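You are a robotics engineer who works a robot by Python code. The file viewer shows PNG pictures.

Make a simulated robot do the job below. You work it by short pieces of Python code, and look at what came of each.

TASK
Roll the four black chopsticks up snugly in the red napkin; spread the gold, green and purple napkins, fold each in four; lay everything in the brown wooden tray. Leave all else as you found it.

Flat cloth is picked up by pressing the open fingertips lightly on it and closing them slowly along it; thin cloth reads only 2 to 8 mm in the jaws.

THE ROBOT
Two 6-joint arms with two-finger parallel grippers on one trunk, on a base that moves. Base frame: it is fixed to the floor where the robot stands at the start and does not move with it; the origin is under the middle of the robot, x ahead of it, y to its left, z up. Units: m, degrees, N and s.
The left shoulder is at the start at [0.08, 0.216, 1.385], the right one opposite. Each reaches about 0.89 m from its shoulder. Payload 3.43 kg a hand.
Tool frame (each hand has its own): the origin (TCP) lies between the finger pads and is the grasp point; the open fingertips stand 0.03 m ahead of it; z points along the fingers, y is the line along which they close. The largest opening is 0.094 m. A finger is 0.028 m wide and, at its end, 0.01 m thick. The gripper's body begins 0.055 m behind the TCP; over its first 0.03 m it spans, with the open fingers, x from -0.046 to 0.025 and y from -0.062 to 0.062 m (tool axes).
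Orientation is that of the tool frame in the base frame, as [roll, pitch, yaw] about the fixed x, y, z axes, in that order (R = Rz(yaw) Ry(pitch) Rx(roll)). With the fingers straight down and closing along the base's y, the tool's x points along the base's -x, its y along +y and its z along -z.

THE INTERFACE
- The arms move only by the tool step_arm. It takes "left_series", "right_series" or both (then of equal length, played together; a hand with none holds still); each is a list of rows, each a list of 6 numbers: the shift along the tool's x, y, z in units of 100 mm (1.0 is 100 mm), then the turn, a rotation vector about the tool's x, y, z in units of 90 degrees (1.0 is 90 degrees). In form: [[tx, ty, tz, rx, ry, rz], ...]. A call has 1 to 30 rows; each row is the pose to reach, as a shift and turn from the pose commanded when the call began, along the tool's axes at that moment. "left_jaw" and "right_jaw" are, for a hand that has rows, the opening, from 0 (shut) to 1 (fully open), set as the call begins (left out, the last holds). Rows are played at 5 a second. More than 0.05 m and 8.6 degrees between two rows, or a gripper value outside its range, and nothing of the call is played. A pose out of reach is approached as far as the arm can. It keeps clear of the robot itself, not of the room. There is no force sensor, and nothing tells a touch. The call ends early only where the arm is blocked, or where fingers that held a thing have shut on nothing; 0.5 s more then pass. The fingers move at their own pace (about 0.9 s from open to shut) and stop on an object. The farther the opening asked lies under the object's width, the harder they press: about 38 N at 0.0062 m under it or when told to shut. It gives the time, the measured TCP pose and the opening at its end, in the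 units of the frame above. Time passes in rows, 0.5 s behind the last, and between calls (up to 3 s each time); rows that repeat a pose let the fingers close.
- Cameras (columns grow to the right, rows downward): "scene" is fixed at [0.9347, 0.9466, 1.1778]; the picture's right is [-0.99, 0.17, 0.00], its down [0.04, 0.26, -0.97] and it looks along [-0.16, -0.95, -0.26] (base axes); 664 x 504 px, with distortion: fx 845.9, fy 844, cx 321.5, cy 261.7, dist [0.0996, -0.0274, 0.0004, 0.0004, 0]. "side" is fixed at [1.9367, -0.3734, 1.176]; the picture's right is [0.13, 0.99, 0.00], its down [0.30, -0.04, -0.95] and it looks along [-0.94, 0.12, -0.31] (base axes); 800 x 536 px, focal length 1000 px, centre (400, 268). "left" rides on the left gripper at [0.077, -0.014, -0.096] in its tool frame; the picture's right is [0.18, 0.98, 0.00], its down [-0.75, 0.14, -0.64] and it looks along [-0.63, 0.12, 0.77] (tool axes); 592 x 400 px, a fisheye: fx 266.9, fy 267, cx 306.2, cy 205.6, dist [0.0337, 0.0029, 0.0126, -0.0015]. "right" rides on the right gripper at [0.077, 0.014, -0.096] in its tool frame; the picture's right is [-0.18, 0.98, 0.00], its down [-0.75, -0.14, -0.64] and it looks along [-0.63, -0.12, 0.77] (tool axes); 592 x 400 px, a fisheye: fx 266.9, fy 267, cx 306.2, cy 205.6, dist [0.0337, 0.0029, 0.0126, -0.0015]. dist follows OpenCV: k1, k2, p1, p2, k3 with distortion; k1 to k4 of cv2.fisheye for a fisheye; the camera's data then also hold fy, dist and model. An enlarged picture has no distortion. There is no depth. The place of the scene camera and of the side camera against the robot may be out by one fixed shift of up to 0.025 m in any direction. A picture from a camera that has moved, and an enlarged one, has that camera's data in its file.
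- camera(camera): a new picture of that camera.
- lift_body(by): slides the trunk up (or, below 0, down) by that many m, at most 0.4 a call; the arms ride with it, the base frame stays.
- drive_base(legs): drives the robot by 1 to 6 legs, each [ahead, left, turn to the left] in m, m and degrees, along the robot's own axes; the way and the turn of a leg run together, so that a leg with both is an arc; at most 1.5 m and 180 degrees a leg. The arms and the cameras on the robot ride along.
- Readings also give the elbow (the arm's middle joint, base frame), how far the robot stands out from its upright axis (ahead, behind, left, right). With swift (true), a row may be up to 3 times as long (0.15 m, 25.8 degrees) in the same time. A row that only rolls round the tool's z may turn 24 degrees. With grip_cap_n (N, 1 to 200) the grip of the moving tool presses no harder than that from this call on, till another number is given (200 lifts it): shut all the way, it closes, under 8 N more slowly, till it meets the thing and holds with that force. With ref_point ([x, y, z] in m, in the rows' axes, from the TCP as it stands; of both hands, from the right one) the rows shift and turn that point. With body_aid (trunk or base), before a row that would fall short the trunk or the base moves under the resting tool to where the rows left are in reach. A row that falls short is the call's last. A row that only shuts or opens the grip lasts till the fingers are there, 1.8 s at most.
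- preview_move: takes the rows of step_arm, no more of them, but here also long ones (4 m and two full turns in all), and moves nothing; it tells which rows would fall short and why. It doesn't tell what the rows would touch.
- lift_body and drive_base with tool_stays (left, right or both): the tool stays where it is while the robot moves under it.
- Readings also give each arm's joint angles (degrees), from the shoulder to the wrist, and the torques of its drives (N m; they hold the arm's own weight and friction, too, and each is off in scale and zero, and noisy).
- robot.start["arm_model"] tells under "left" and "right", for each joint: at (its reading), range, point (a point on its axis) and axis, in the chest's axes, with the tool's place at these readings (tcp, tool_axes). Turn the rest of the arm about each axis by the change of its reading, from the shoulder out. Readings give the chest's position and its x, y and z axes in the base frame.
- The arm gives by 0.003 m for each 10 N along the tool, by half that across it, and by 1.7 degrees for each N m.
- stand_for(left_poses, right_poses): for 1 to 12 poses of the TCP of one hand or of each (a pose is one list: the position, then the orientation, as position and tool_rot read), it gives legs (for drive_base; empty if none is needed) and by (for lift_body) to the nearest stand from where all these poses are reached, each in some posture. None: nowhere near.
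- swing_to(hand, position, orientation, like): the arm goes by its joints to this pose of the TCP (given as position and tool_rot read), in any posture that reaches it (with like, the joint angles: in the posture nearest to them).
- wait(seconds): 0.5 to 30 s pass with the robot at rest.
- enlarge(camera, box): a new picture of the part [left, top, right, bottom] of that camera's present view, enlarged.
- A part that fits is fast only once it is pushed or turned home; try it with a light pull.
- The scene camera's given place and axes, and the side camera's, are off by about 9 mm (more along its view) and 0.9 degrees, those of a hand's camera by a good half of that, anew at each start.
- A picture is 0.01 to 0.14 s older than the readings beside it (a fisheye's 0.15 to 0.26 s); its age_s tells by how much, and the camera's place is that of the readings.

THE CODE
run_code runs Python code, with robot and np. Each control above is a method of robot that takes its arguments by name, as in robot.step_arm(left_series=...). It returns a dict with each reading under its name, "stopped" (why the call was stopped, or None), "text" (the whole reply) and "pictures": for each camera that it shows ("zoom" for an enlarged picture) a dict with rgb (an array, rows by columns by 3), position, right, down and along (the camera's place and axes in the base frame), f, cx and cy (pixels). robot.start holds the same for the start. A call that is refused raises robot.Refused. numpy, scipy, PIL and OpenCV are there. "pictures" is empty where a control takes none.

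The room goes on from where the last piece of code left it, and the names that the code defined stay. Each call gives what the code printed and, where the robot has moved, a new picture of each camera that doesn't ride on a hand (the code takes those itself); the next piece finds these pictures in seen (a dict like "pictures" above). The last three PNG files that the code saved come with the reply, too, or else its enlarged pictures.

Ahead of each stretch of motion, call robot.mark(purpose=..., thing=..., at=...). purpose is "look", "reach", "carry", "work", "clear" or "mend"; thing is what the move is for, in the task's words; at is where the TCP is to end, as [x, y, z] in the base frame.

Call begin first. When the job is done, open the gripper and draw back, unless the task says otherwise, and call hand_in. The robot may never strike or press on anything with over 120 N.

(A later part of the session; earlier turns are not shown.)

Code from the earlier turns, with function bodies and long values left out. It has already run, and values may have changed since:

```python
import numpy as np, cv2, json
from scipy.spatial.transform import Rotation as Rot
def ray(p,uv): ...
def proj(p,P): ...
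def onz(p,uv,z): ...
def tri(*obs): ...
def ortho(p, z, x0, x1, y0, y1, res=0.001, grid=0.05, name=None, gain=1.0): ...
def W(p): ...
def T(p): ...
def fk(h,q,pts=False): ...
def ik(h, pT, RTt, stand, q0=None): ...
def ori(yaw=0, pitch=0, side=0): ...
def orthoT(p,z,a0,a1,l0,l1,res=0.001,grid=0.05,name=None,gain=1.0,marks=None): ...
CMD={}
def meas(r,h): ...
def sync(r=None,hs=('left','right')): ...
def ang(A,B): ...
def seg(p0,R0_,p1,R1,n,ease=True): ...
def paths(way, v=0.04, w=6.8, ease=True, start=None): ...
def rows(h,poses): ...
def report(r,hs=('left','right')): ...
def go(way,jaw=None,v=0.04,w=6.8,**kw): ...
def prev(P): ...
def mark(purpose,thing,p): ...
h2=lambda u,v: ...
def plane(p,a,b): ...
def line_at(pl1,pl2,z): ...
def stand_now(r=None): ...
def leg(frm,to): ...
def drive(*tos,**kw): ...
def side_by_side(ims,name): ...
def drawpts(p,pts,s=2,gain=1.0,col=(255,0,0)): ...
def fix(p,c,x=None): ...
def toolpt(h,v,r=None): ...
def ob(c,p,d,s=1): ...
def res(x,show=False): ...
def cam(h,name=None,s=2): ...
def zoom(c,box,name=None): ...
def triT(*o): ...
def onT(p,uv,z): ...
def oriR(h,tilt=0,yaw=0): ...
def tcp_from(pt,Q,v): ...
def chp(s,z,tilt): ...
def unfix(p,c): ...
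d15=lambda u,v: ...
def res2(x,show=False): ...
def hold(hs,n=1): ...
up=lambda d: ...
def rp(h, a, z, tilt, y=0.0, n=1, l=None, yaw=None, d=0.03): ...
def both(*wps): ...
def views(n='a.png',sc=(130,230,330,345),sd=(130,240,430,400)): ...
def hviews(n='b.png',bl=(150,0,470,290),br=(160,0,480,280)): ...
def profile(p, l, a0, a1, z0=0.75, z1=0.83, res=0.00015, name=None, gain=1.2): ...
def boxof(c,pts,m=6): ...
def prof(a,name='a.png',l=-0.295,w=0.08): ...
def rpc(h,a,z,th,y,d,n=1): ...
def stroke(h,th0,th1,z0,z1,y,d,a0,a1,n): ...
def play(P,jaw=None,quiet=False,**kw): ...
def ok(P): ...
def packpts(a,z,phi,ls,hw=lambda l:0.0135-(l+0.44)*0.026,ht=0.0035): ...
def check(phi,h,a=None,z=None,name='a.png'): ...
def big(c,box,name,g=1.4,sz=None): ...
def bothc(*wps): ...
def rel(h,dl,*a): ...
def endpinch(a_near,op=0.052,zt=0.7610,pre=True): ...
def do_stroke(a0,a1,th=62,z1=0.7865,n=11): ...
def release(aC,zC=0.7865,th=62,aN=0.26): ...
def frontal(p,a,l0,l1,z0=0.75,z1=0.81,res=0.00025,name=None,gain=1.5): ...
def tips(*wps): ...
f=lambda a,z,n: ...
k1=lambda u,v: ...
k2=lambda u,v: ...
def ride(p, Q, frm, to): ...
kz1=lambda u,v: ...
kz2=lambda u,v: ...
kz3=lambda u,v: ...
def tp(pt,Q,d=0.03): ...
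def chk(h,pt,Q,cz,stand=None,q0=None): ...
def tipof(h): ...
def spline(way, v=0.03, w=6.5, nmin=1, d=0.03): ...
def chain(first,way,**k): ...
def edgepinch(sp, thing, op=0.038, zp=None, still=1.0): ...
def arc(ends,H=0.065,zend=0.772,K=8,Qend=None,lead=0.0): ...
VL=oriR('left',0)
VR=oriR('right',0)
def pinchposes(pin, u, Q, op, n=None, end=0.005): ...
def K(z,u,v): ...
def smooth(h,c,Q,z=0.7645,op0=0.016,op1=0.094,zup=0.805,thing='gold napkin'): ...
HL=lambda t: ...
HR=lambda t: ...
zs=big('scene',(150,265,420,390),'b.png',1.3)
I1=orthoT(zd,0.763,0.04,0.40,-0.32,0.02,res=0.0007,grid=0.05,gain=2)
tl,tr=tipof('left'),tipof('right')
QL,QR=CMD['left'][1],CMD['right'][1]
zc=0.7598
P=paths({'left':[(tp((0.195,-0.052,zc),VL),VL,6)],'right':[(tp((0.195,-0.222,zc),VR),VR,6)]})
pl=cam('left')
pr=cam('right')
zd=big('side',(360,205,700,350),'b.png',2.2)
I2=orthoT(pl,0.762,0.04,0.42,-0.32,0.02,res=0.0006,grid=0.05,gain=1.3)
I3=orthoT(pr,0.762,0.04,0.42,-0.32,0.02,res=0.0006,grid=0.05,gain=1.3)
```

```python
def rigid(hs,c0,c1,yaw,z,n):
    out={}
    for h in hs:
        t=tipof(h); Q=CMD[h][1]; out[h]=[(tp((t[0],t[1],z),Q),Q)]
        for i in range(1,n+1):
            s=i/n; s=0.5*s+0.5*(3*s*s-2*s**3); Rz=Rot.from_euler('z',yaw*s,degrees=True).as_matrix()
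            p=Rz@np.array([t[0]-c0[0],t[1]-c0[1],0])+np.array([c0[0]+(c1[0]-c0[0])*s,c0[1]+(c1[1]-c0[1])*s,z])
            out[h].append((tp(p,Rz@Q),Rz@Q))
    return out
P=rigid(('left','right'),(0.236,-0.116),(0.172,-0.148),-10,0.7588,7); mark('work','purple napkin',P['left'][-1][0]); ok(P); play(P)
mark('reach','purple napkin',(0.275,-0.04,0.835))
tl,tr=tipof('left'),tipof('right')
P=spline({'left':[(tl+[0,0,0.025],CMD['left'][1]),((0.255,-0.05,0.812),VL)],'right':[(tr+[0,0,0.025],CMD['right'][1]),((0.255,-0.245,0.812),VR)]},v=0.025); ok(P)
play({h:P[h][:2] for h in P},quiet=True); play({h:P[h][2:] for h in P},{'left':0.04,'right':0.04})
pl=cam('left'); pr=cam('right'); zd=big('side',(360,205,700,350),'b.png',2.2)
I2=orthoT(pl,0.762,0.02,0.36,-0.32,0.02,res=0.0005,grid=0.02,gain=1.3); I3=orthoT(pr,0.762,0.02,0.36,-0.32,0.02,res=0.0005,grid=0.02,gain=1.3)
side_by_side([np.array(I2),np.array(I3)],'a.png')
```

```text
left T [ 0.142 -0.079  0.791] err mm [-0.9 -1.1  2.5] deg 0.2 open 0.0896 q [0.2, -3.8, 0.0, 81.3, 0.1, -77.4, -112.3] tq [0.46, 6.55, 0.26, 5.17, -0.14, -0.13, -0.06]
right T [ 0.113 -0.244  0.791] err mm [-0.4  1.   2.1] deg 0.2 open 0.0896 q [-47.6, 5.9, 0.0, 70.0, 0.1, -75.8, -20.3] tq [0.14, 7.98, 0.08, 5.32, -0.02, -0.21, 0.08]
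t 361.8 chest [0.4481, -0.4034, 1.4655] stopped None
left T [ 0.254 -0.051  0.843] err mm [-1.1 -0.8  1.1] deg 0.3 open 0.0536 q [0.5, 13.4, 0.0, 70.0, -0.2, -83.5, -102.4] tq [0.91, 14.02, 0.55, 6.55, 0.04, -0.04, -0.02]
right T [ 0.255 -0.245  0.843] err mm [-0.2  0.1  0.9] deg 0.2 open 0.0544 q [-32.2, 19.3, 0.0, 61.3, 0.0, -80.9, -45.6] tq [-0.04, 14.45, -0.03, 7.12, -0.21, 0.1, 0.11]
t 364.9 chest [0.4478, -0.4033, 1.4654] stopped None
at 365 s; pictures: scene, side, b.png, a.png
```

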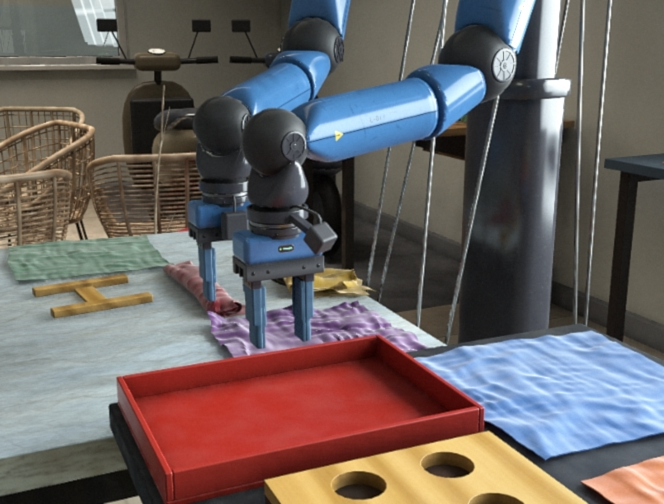

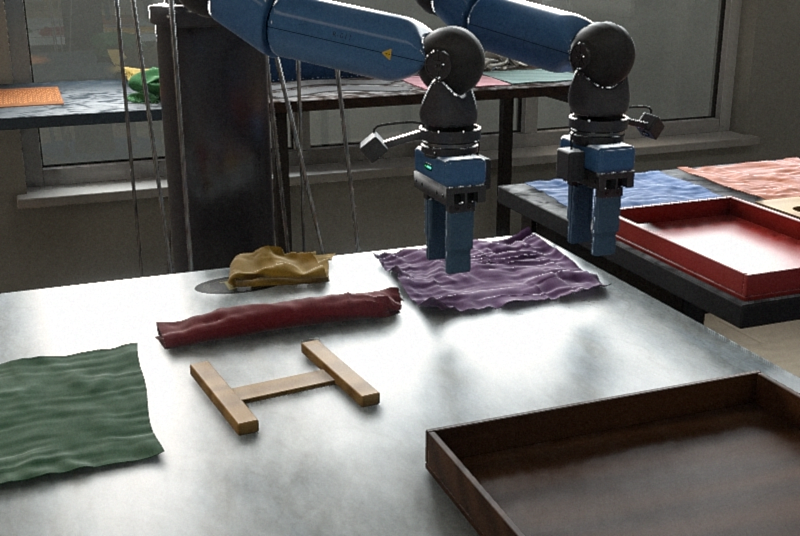

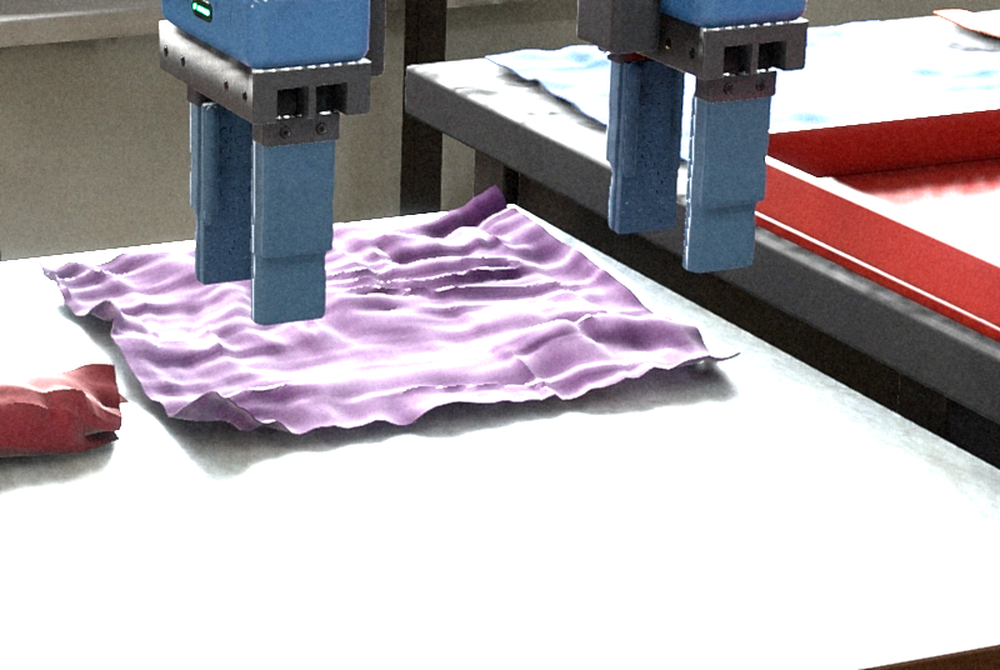

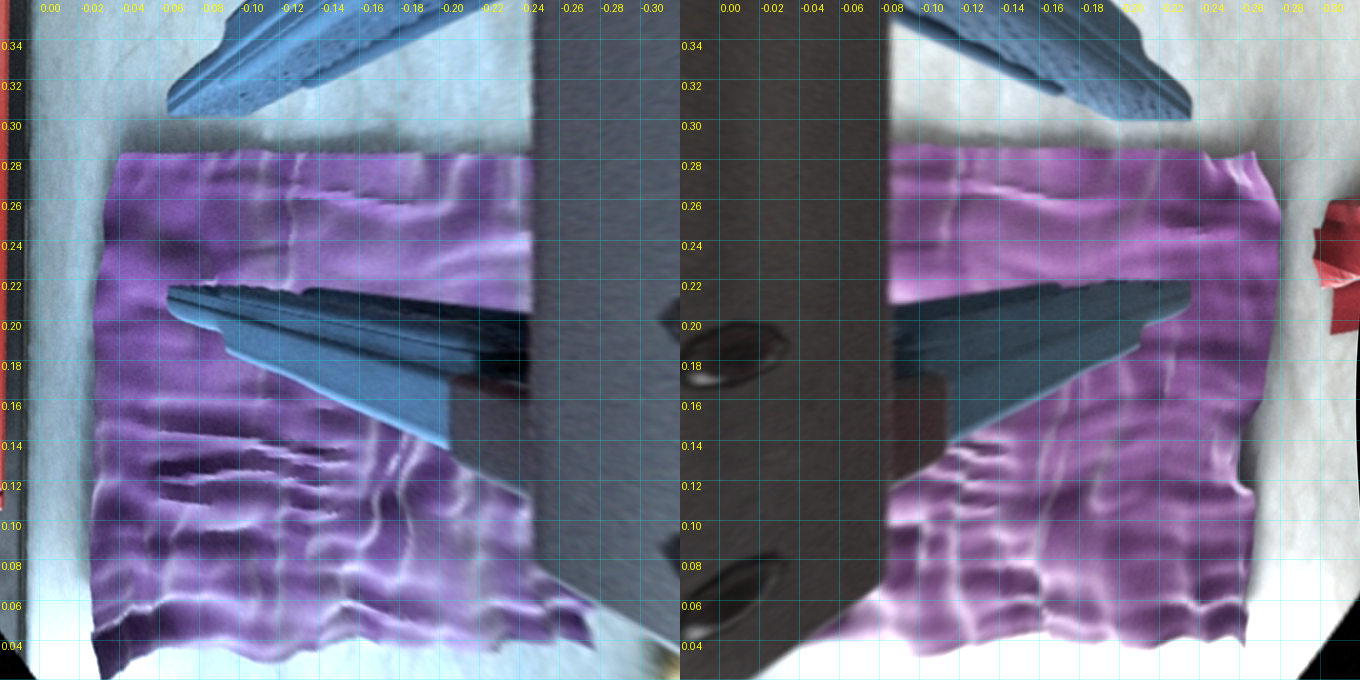

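```python
r=edgepinch({'left':((0.281,-0.051),(-1,0),VL),'right':((0.286,-0.256),(-1,0),VR)},'purple napkin',op=0.04,zp=0.7583)
zl,zr=hviews('a.png',(200,60,420,280),(200,60,420,280)); zd=big('side',(360,205,700,350),'b.png',2.2)
```

```text
left T [ 0.261 -0.052  0.791] err mm [ 0.1 -0.6  3.1] deg 0.2 open 0.0384 q [0.4, 18.1, 0.0, 53.2, 0.1, -71.2, -102.3] tq [0.45, 12.4, 0.26, 4.91, 0.0, 0.05, 0.08]
right T [ 0.265 -0.256  0.791] err mm [-0.7  0.3  2.3] deg 0.4 open 0.0392 q [-30.2, 24.4, 0.0, 43.1, 0.4, -67.8, -47.7] tq [0.33, 13.79, 0.09, 4.59, -0.05, 0.22, 0.01]
t 367.0 chest [0.4476, -0.4037, 1.4656] stopped None
left T [ 0.243 -0.052  0.791] err mm [ 0.8 -0.7  3.1] deg 0.4 open 0.0024 q [0.9, 14.2, 0.0, 59.0, 0.0, -72.9, -102.8] tq [0.59, 10.27, 0.25, 4.84, -0.08, -0.3, 0.05]
right T [ 0.247 -0.255  0.791] err mm [-0.2  1.   2.4] deg 0.1 open 0.0084 q [-32.0, 20.9, 0.0, 48.9, 0.1, -69.8, -45.8] tq [-0.03, 11.31, -0.05, 4.41, 0.04, -0.19, 0.07]
t 372.8 chest [0.448, -0.4035, 1.4655] stopped None
at 373 s; pictures: scene, side, a.png, b.png
```

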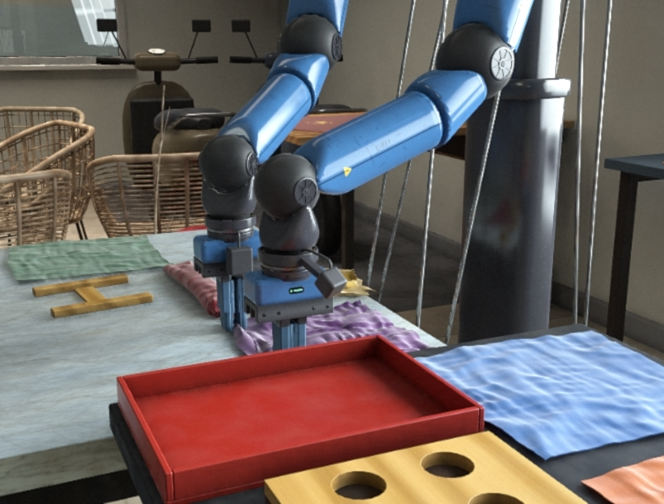

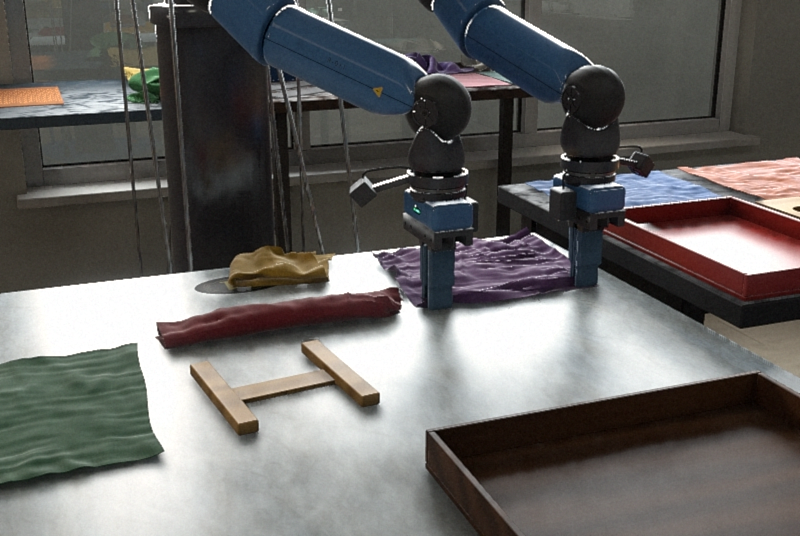

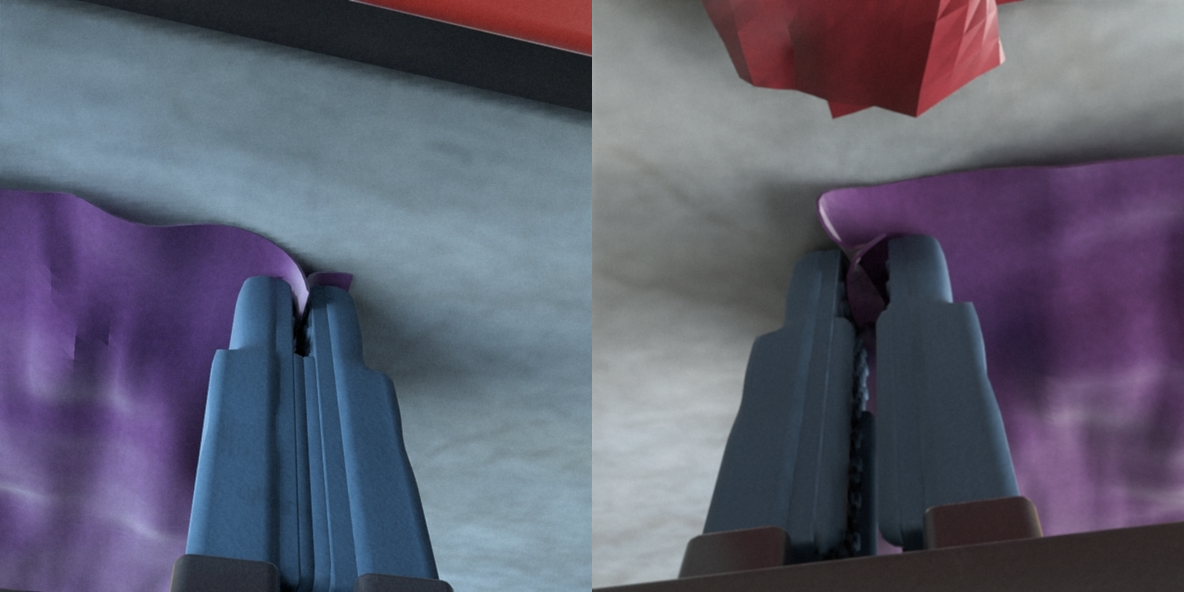

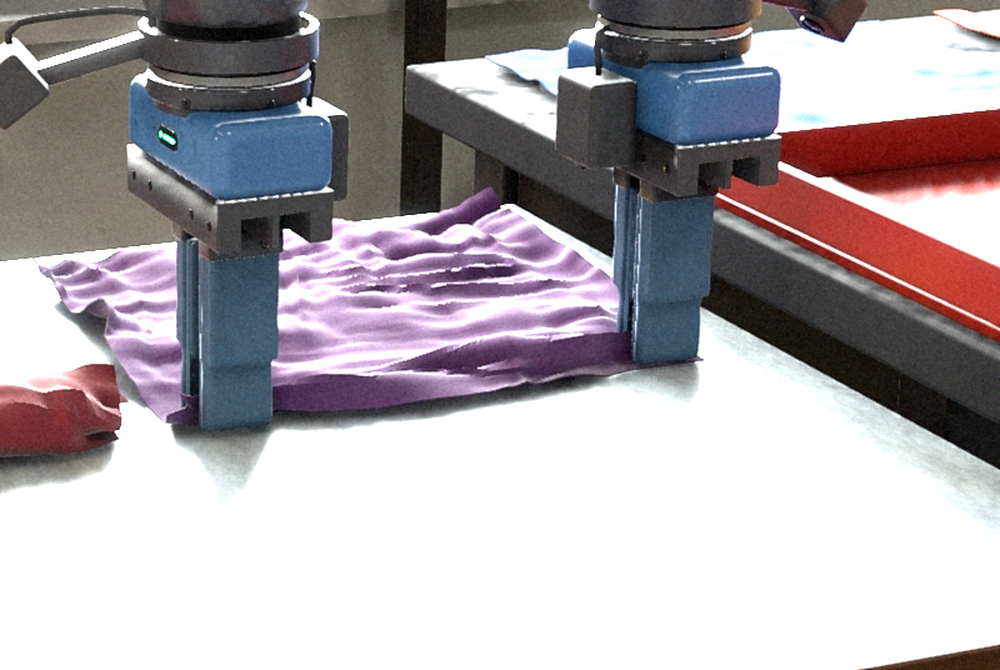

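```python
mark('work','purple napkin',(0.082,-0.045,0.80))
P=chain(hold(('left','right'),1),arc({'left':(0.088,-0.046),'right':(0.089,-0.249)},H=0.062,zend=0.777),v=0.018); print(len(P['left']))
ok(P); play(P,{'left':0,'right':0},grip_cap_n=18)
zl,zr=hviews('a.png',(130,0,490,300),(130,0,490,300)); views('c.png',(230,260,460,380),(350,180,650,330))
I1=orthoT(zl,0.762,0.0,0.20,-0.13,0.01,res=0.0003,grid=0.01,gain=1.3); I2=orthoT(zr,0.762,0.0,0.20,-0.32,-0.18,res=0.0003,grid=0.01,gain=1.3)
side_by_side([np.array(I1),np.array(I2)],'b.png')
```

```text
17
left T [ 0.088 -0.047  0.808] err mm [-0.4 -0.9  0.6] deg 0.2 open 0.002 q [9.2, -11.3, 0.0, 91.6, 0.1, -80.4, -111.2] tq [0.71, 5.74, 0.28, 6.51, -0.04, -0.04, 0.01]
right T [ 0.088 -0.248  0.808] err mm [-1.   1.4  1. ] deg 0.2 open 0.0088 q [-50.8, 2.5, 0.0, 77.4, 0.1, -80.0, -27.0] tq [0.46, 9.32, -0.13, 7.13, -0.05, -0.05, 0.01]
t 376.6 chest [0.4483, -0.4028, 1.4654] stopped None
at 377 s; pictures: scene, side, a.png, c.png, b.png
```

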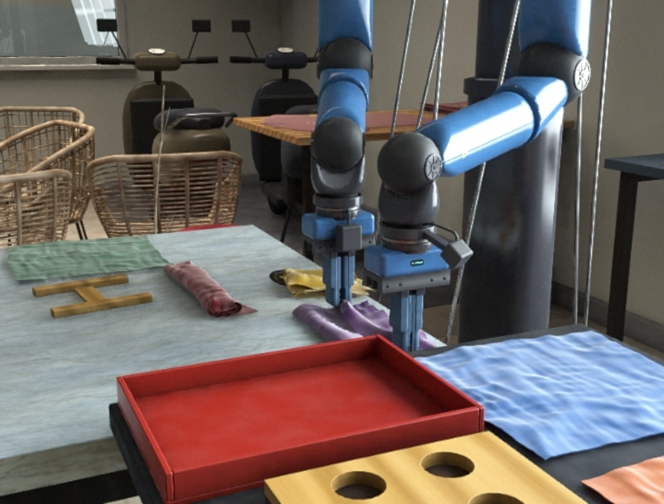

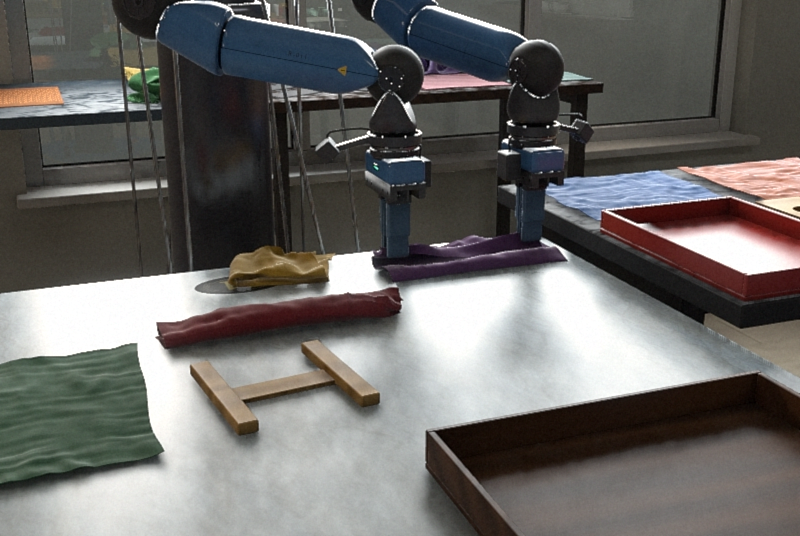

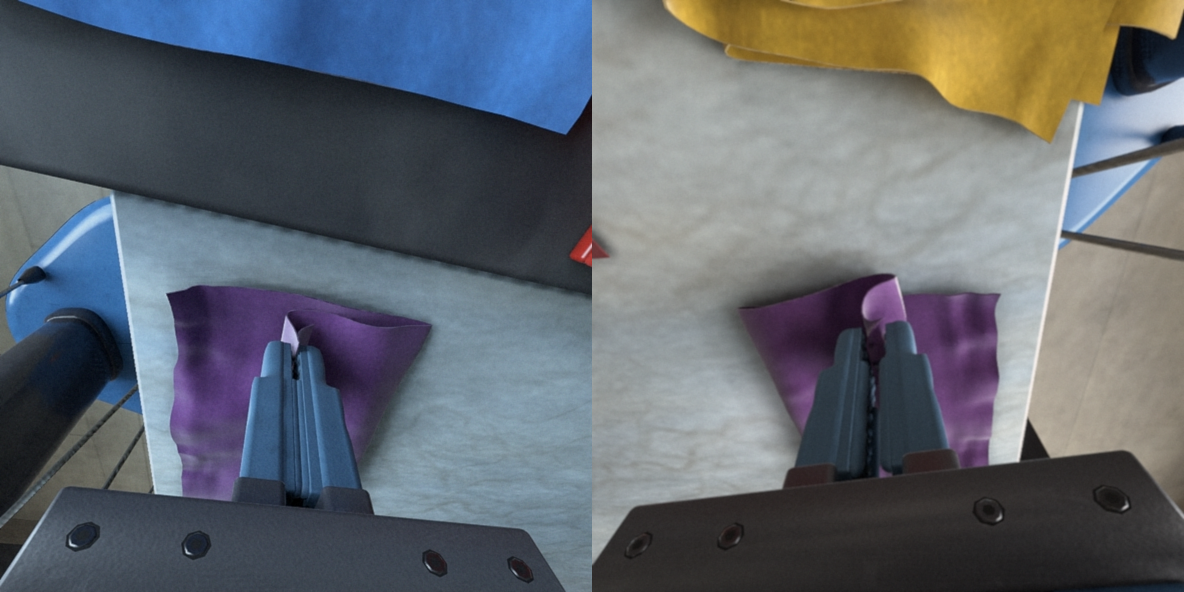

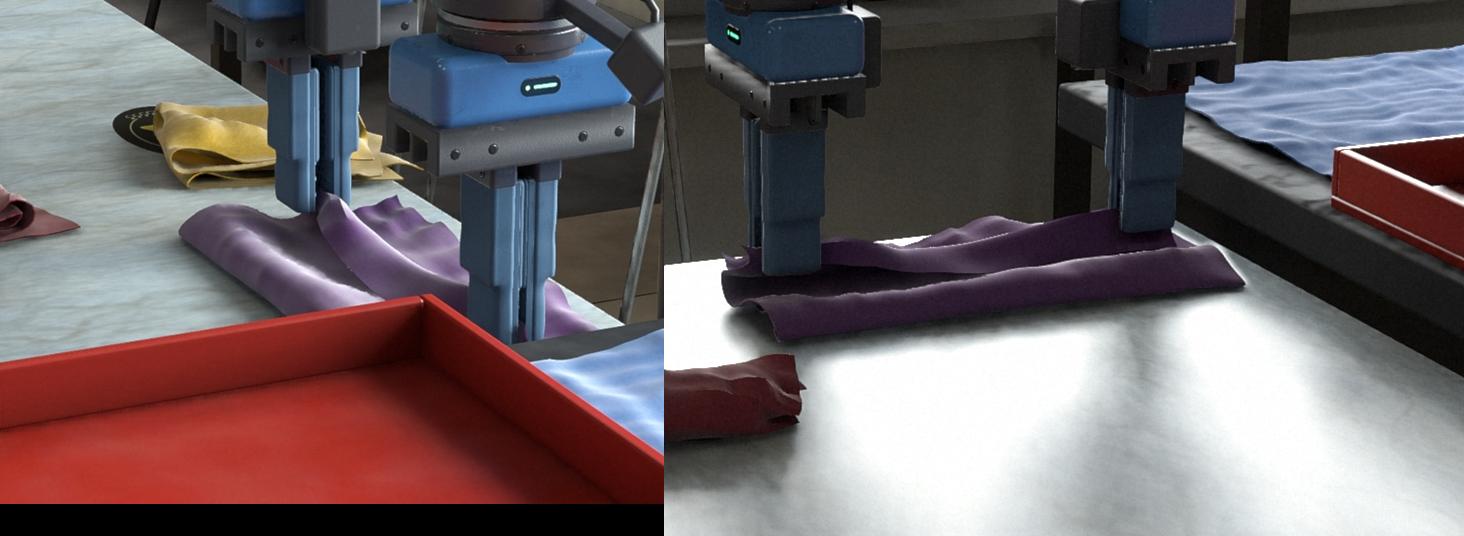

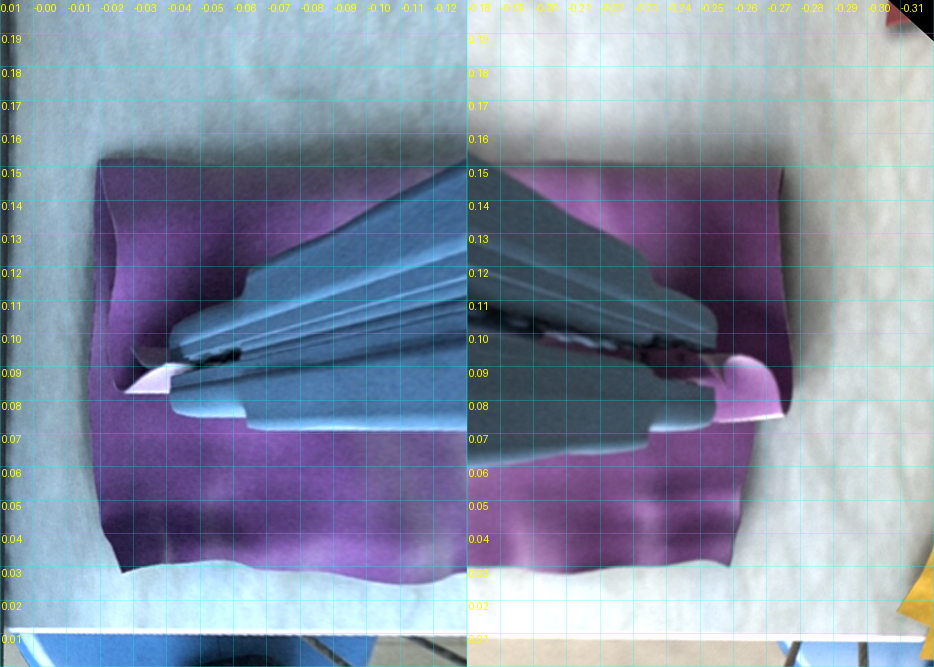

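```python
P=spline({'left':[((0.080,-0.044,0.769),VL)],'right':[((0.079,-0.244,0.769),VR)]},nmin=2); play(P,quiet=True)
mark('clear','purple napkin',(0.09,-0.05,0.835))
P=chain(hold(('left','right'),3),{'left':[((0.076,-0.044,0.785),VL),((0.088,-0.05,0.806),VL)],'right':[((0.075,-0.244,0.785),VR),((0.088,-0.238,0.806),VR)]},v=0.015)
ok(P); play(P,{'left':0.024,'right':0.026})
zl,zr=hviews('a.png',(130,0,490,300),(130,0,490,300)); views('c.png',(250,280,440,370),(360,210,620,310))
I1=orthoT(zl,0.763,0.0,0.20,-0.13,0.01,res=0.0003,grid=0.01,gain=1.3); I2=orthoT(zr,0.763,0.0,0.20,-0.32,-0.18,res=0.0003,grid=0.01,gain=1.3)
side_by_side([np.array(I1),np.array(I2)],'b.png')
```

```text
left T [ 0.088 -0.052  0.837] err mm [-0.2 -1.7  1.3] deg 0.2 open 0.024 q [8.2, -12.7, 0.0, 98.3, 0.0, -85.7, -110.2] tq [0.84, 5.37, 0.36, 6.28, 0.06, -0.08, -0.02]
right T [ 0.088 -0.237  0.837] err mm [-0.3  0.8  1. ] deg 0.2 open 0.0256 q [-51.6, 2.8, 0.0, 82.5, 0.1, -85.3, -26.2] tq [-0.24, 9.53, 0.0, 6.62, -0.21, 0.1, 0.12]
t 380.1 chest [0.4485, -0.4027, 1.4654] stopped None
at 380 s; pictures: scene, side, a.png, c.png, b.png
```

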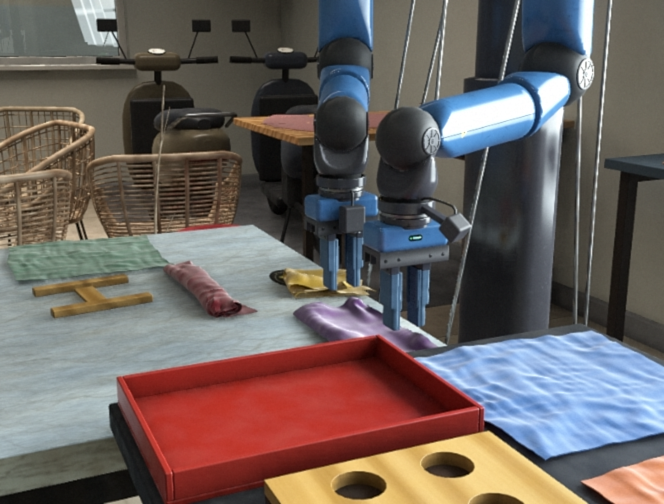

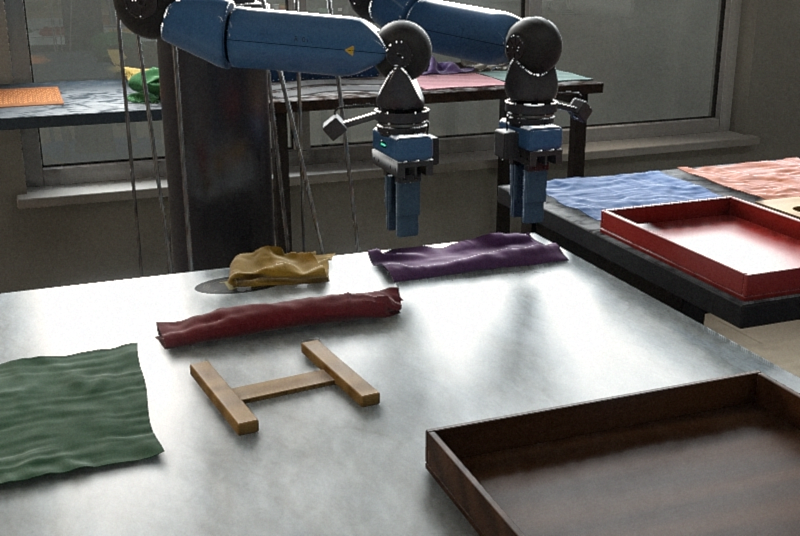

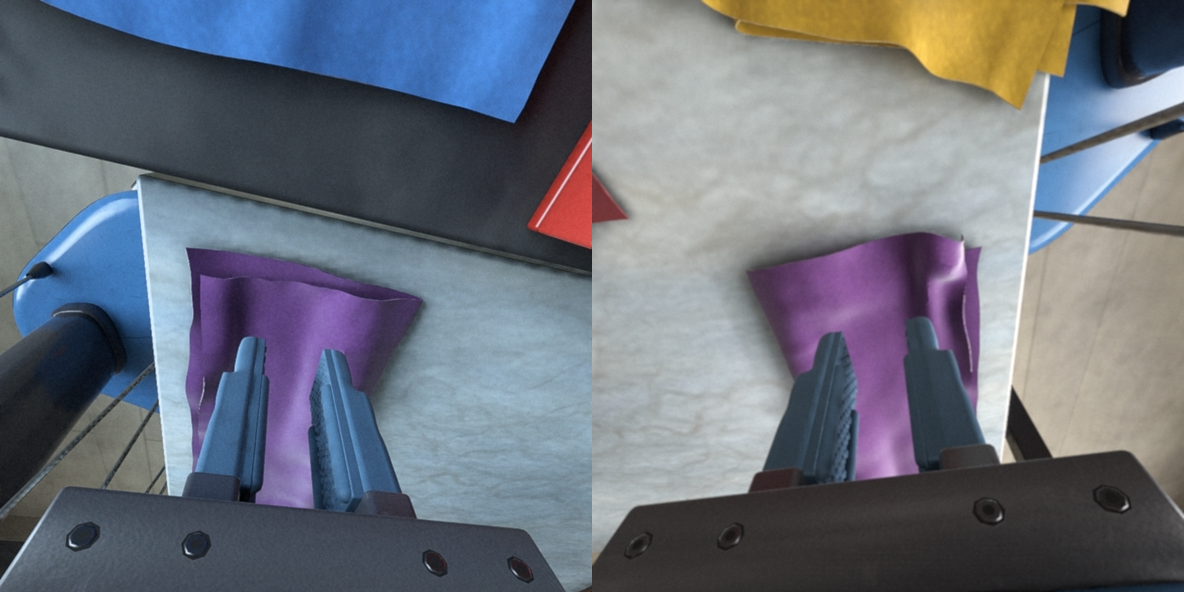

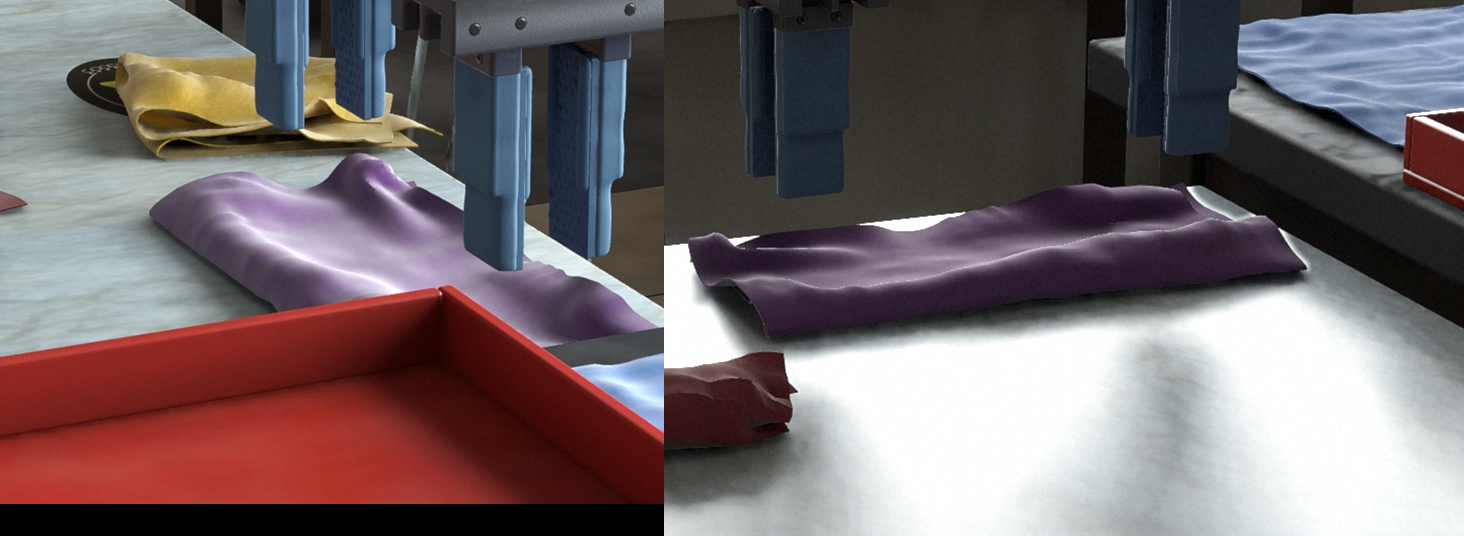

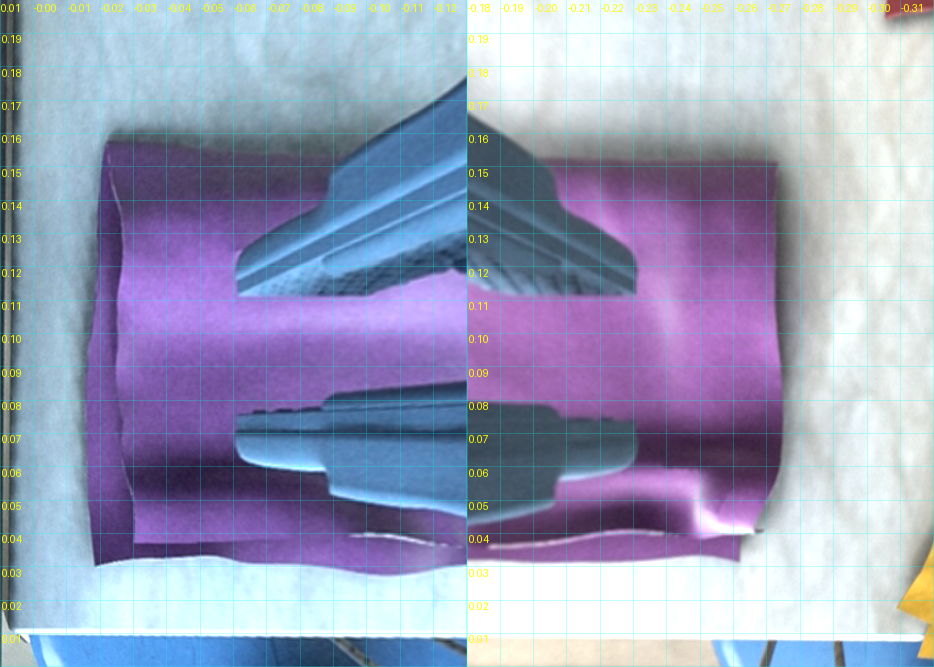

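```python
op=0.054; Q0=ori(0)
start,close=pinchposes((0.090,-0.031-op,0.7568),(0,-1),Q0,op,end=0.004)
pt=start[0]+Q0[:,2]*0.03
mark('reach','purple napkin',start[0])
P=spline({'left':[(pt+[0,0,0.035],Q0),(pt+[0,0,0.012],Q0),(pt+[0,0,0.004],Q0),(pt,Q0)],'right':[((0.24,-0.50,0.87),VR),((0.25,-0.52,0.87),VR),((0.252,-0.524,0.87),VR),((0.253,-0.526,0.87),VR)]}); print(len(P['left'])); ok(P); play(P,{'left':op,'right':0.04})
big('left',(200,40,420,260),'b.png',1.3)
mark('work','purple napkin',close[-1][0])
play({'left':close},{'left':0},grip_cap_n=7.9)
big('left',(200,20,420,240),'a.png',1.3); big('side',(450,205,600,295),'c.png',2.2)
```

```text
19
left T [ 0.09  -0.059  0.792] err mm [ 0.3 -1.1  4.9] deg 0.3 open 0.054 q [6.5, -10.8, 0.0, 88.0, -0.1, -77.0, -18.4] tq [0.26, 2.28, 0.28, 3.33, 0.09, 0.17, 0.06]
right T [ 0.251 -0.526  0.9  ] err mm [-2.3  0.2  0.3] deg 0.2 open 0.0396 q [4.9, -4.2, 0.0, 101.5, 0.1, -97.5, -82.6] tq [-0.18, 7.08, 0.13, 7.39, -0.18, 0.02, 0.12]
t 384.5 chest [0.4475, -0.404, 1.4656] stopped None
left T [ 0.091 -0.083  0.792] err mm [ 0.9 -0.3  5. ] deg 0.5 open 0.0112 q [1.5, -11.7, 0.0, 88.9, 0.0, -77.1, -13.2] tq [-0.35, 1.0, 0.2, 2.72, 0.56, -0.22, 0.04]
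t 392.5 chest [0.4478, -0.4036, 1.4654] stopped None
at 393 s; pictures: scene, side, b.png, a.png, c.png
```

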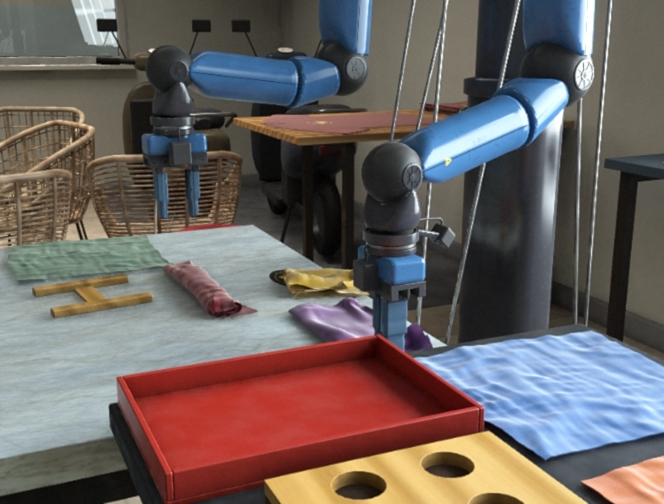

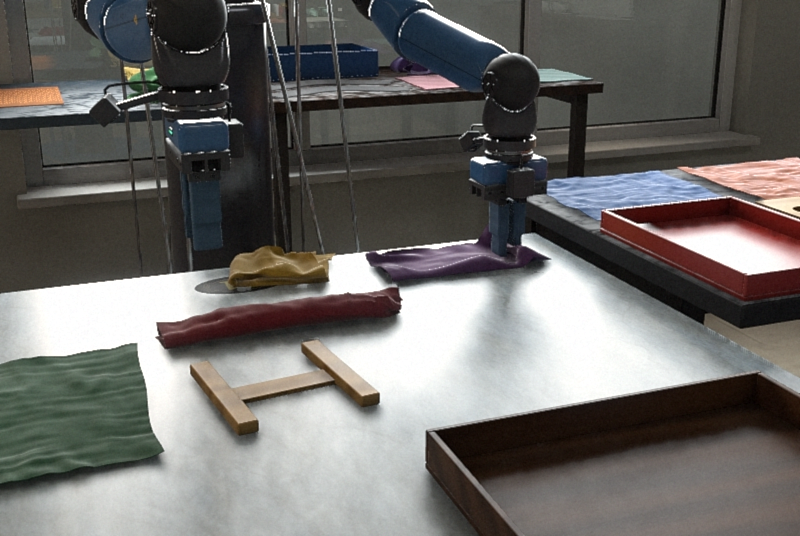

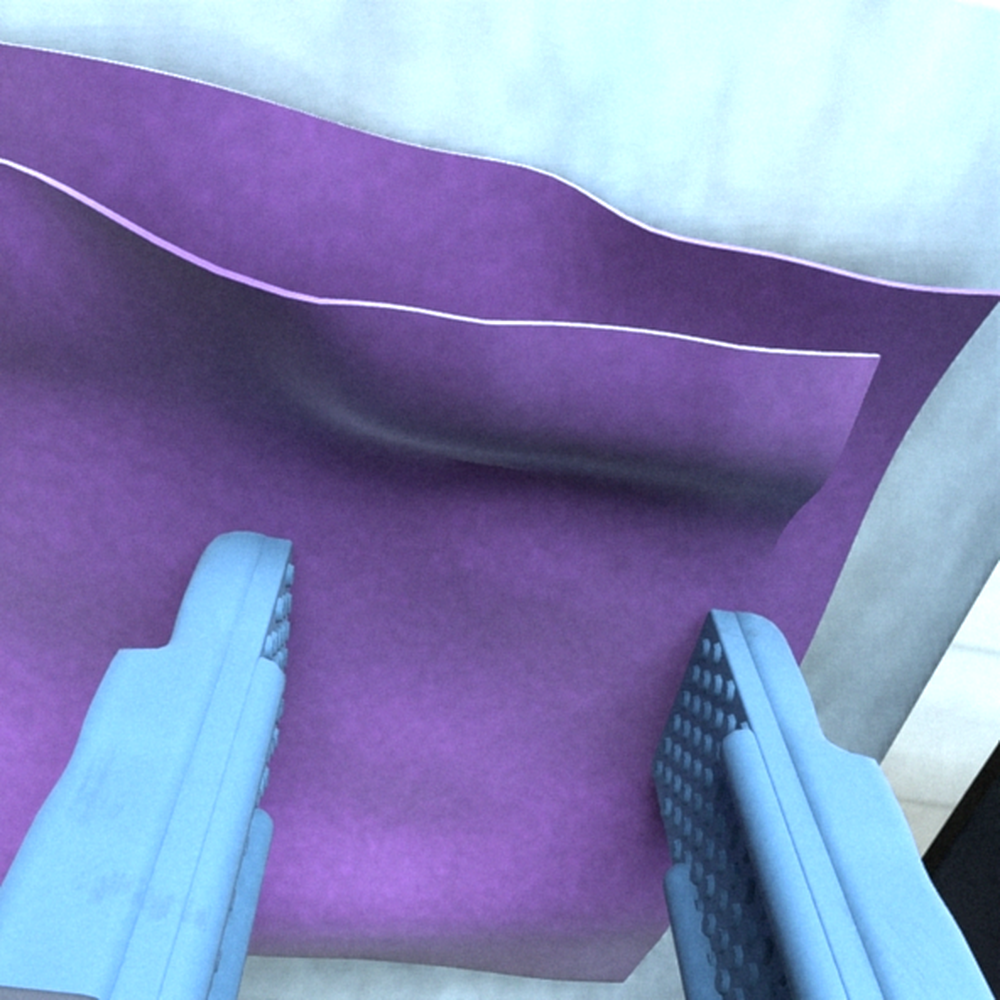

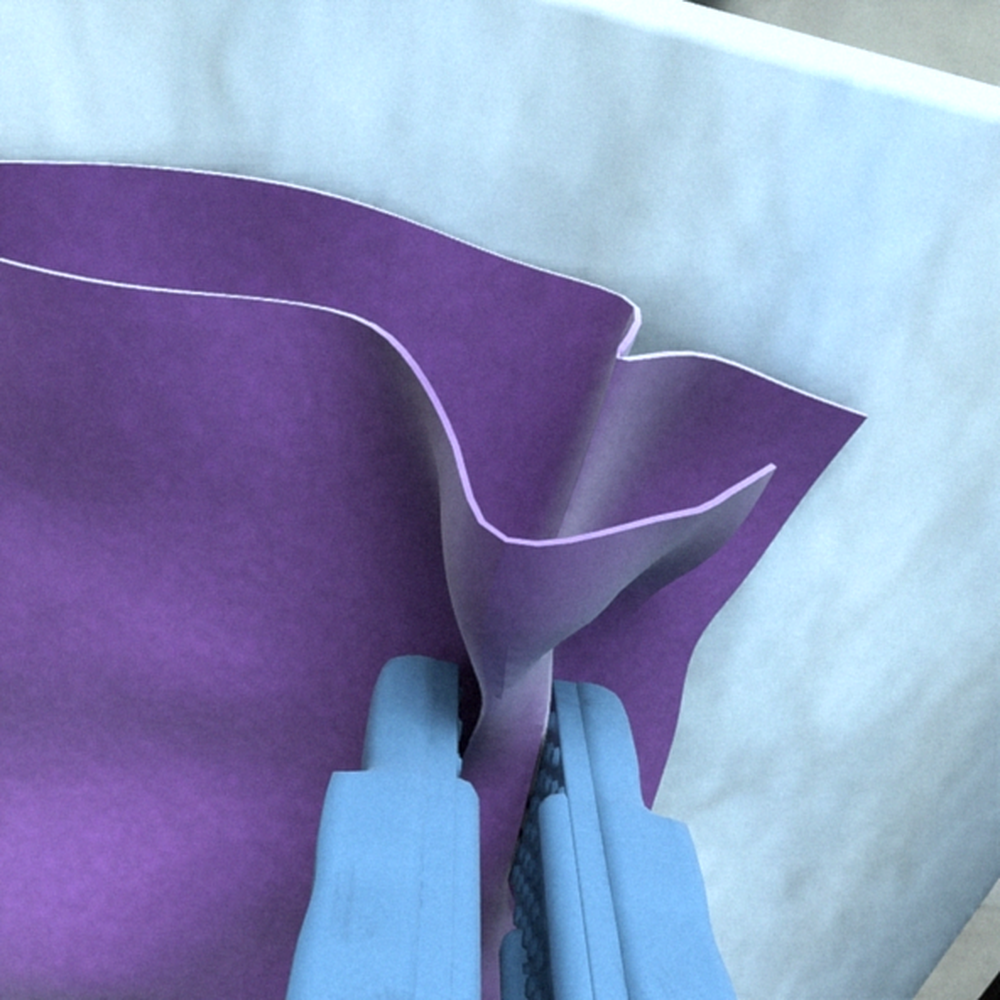

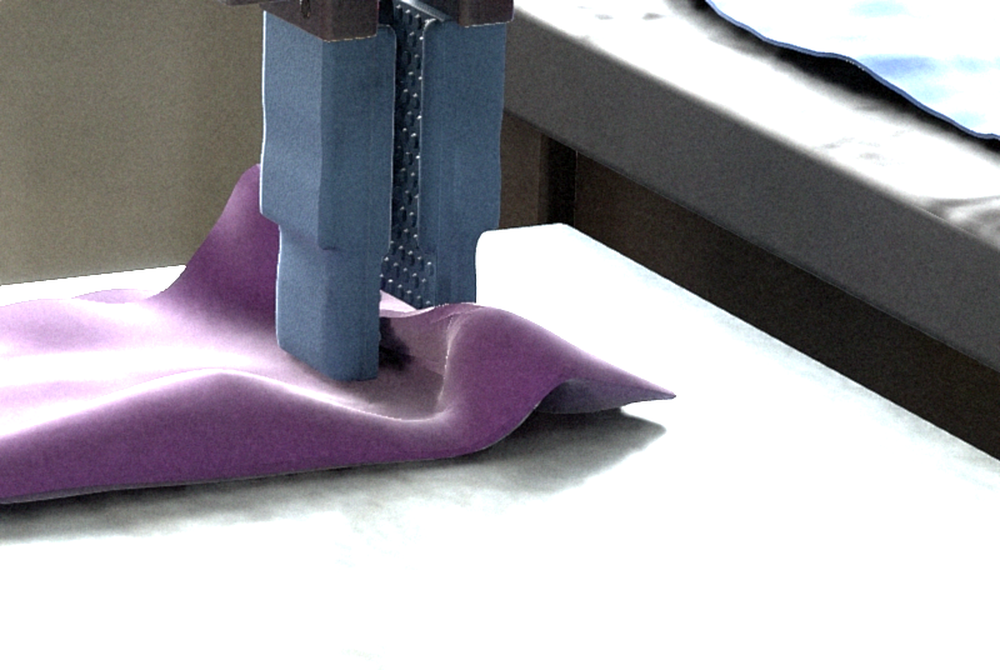

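```python
t0=tipof('left')
P={'left':[(tp(t0+[0,0,0.002],Q0),Q0)]*4}; play(P,{'left':0},grip_cap_n=200)
big('left',(200,20,420,240),'a.png',1.3); big('side',(450,205,600,295),'c.png',2.2)
```

```text
left T [ 0.091 -0.084  0.793] err mm [ 0.8 -1.1  4. ] deg 0.2 open 0.0084 q [1.3, -11.9, 0.0, 89.3, -0.1, -77.2, -13.2] tq [0.02, 2.36, 0.41, 3.95, 0.1, -0.04, 0.01]
t 393.4 chest [0.4481, -0.4034, 1.4654] stopped None
at 393 s; pictures: scene, side, a.png, c.png
```

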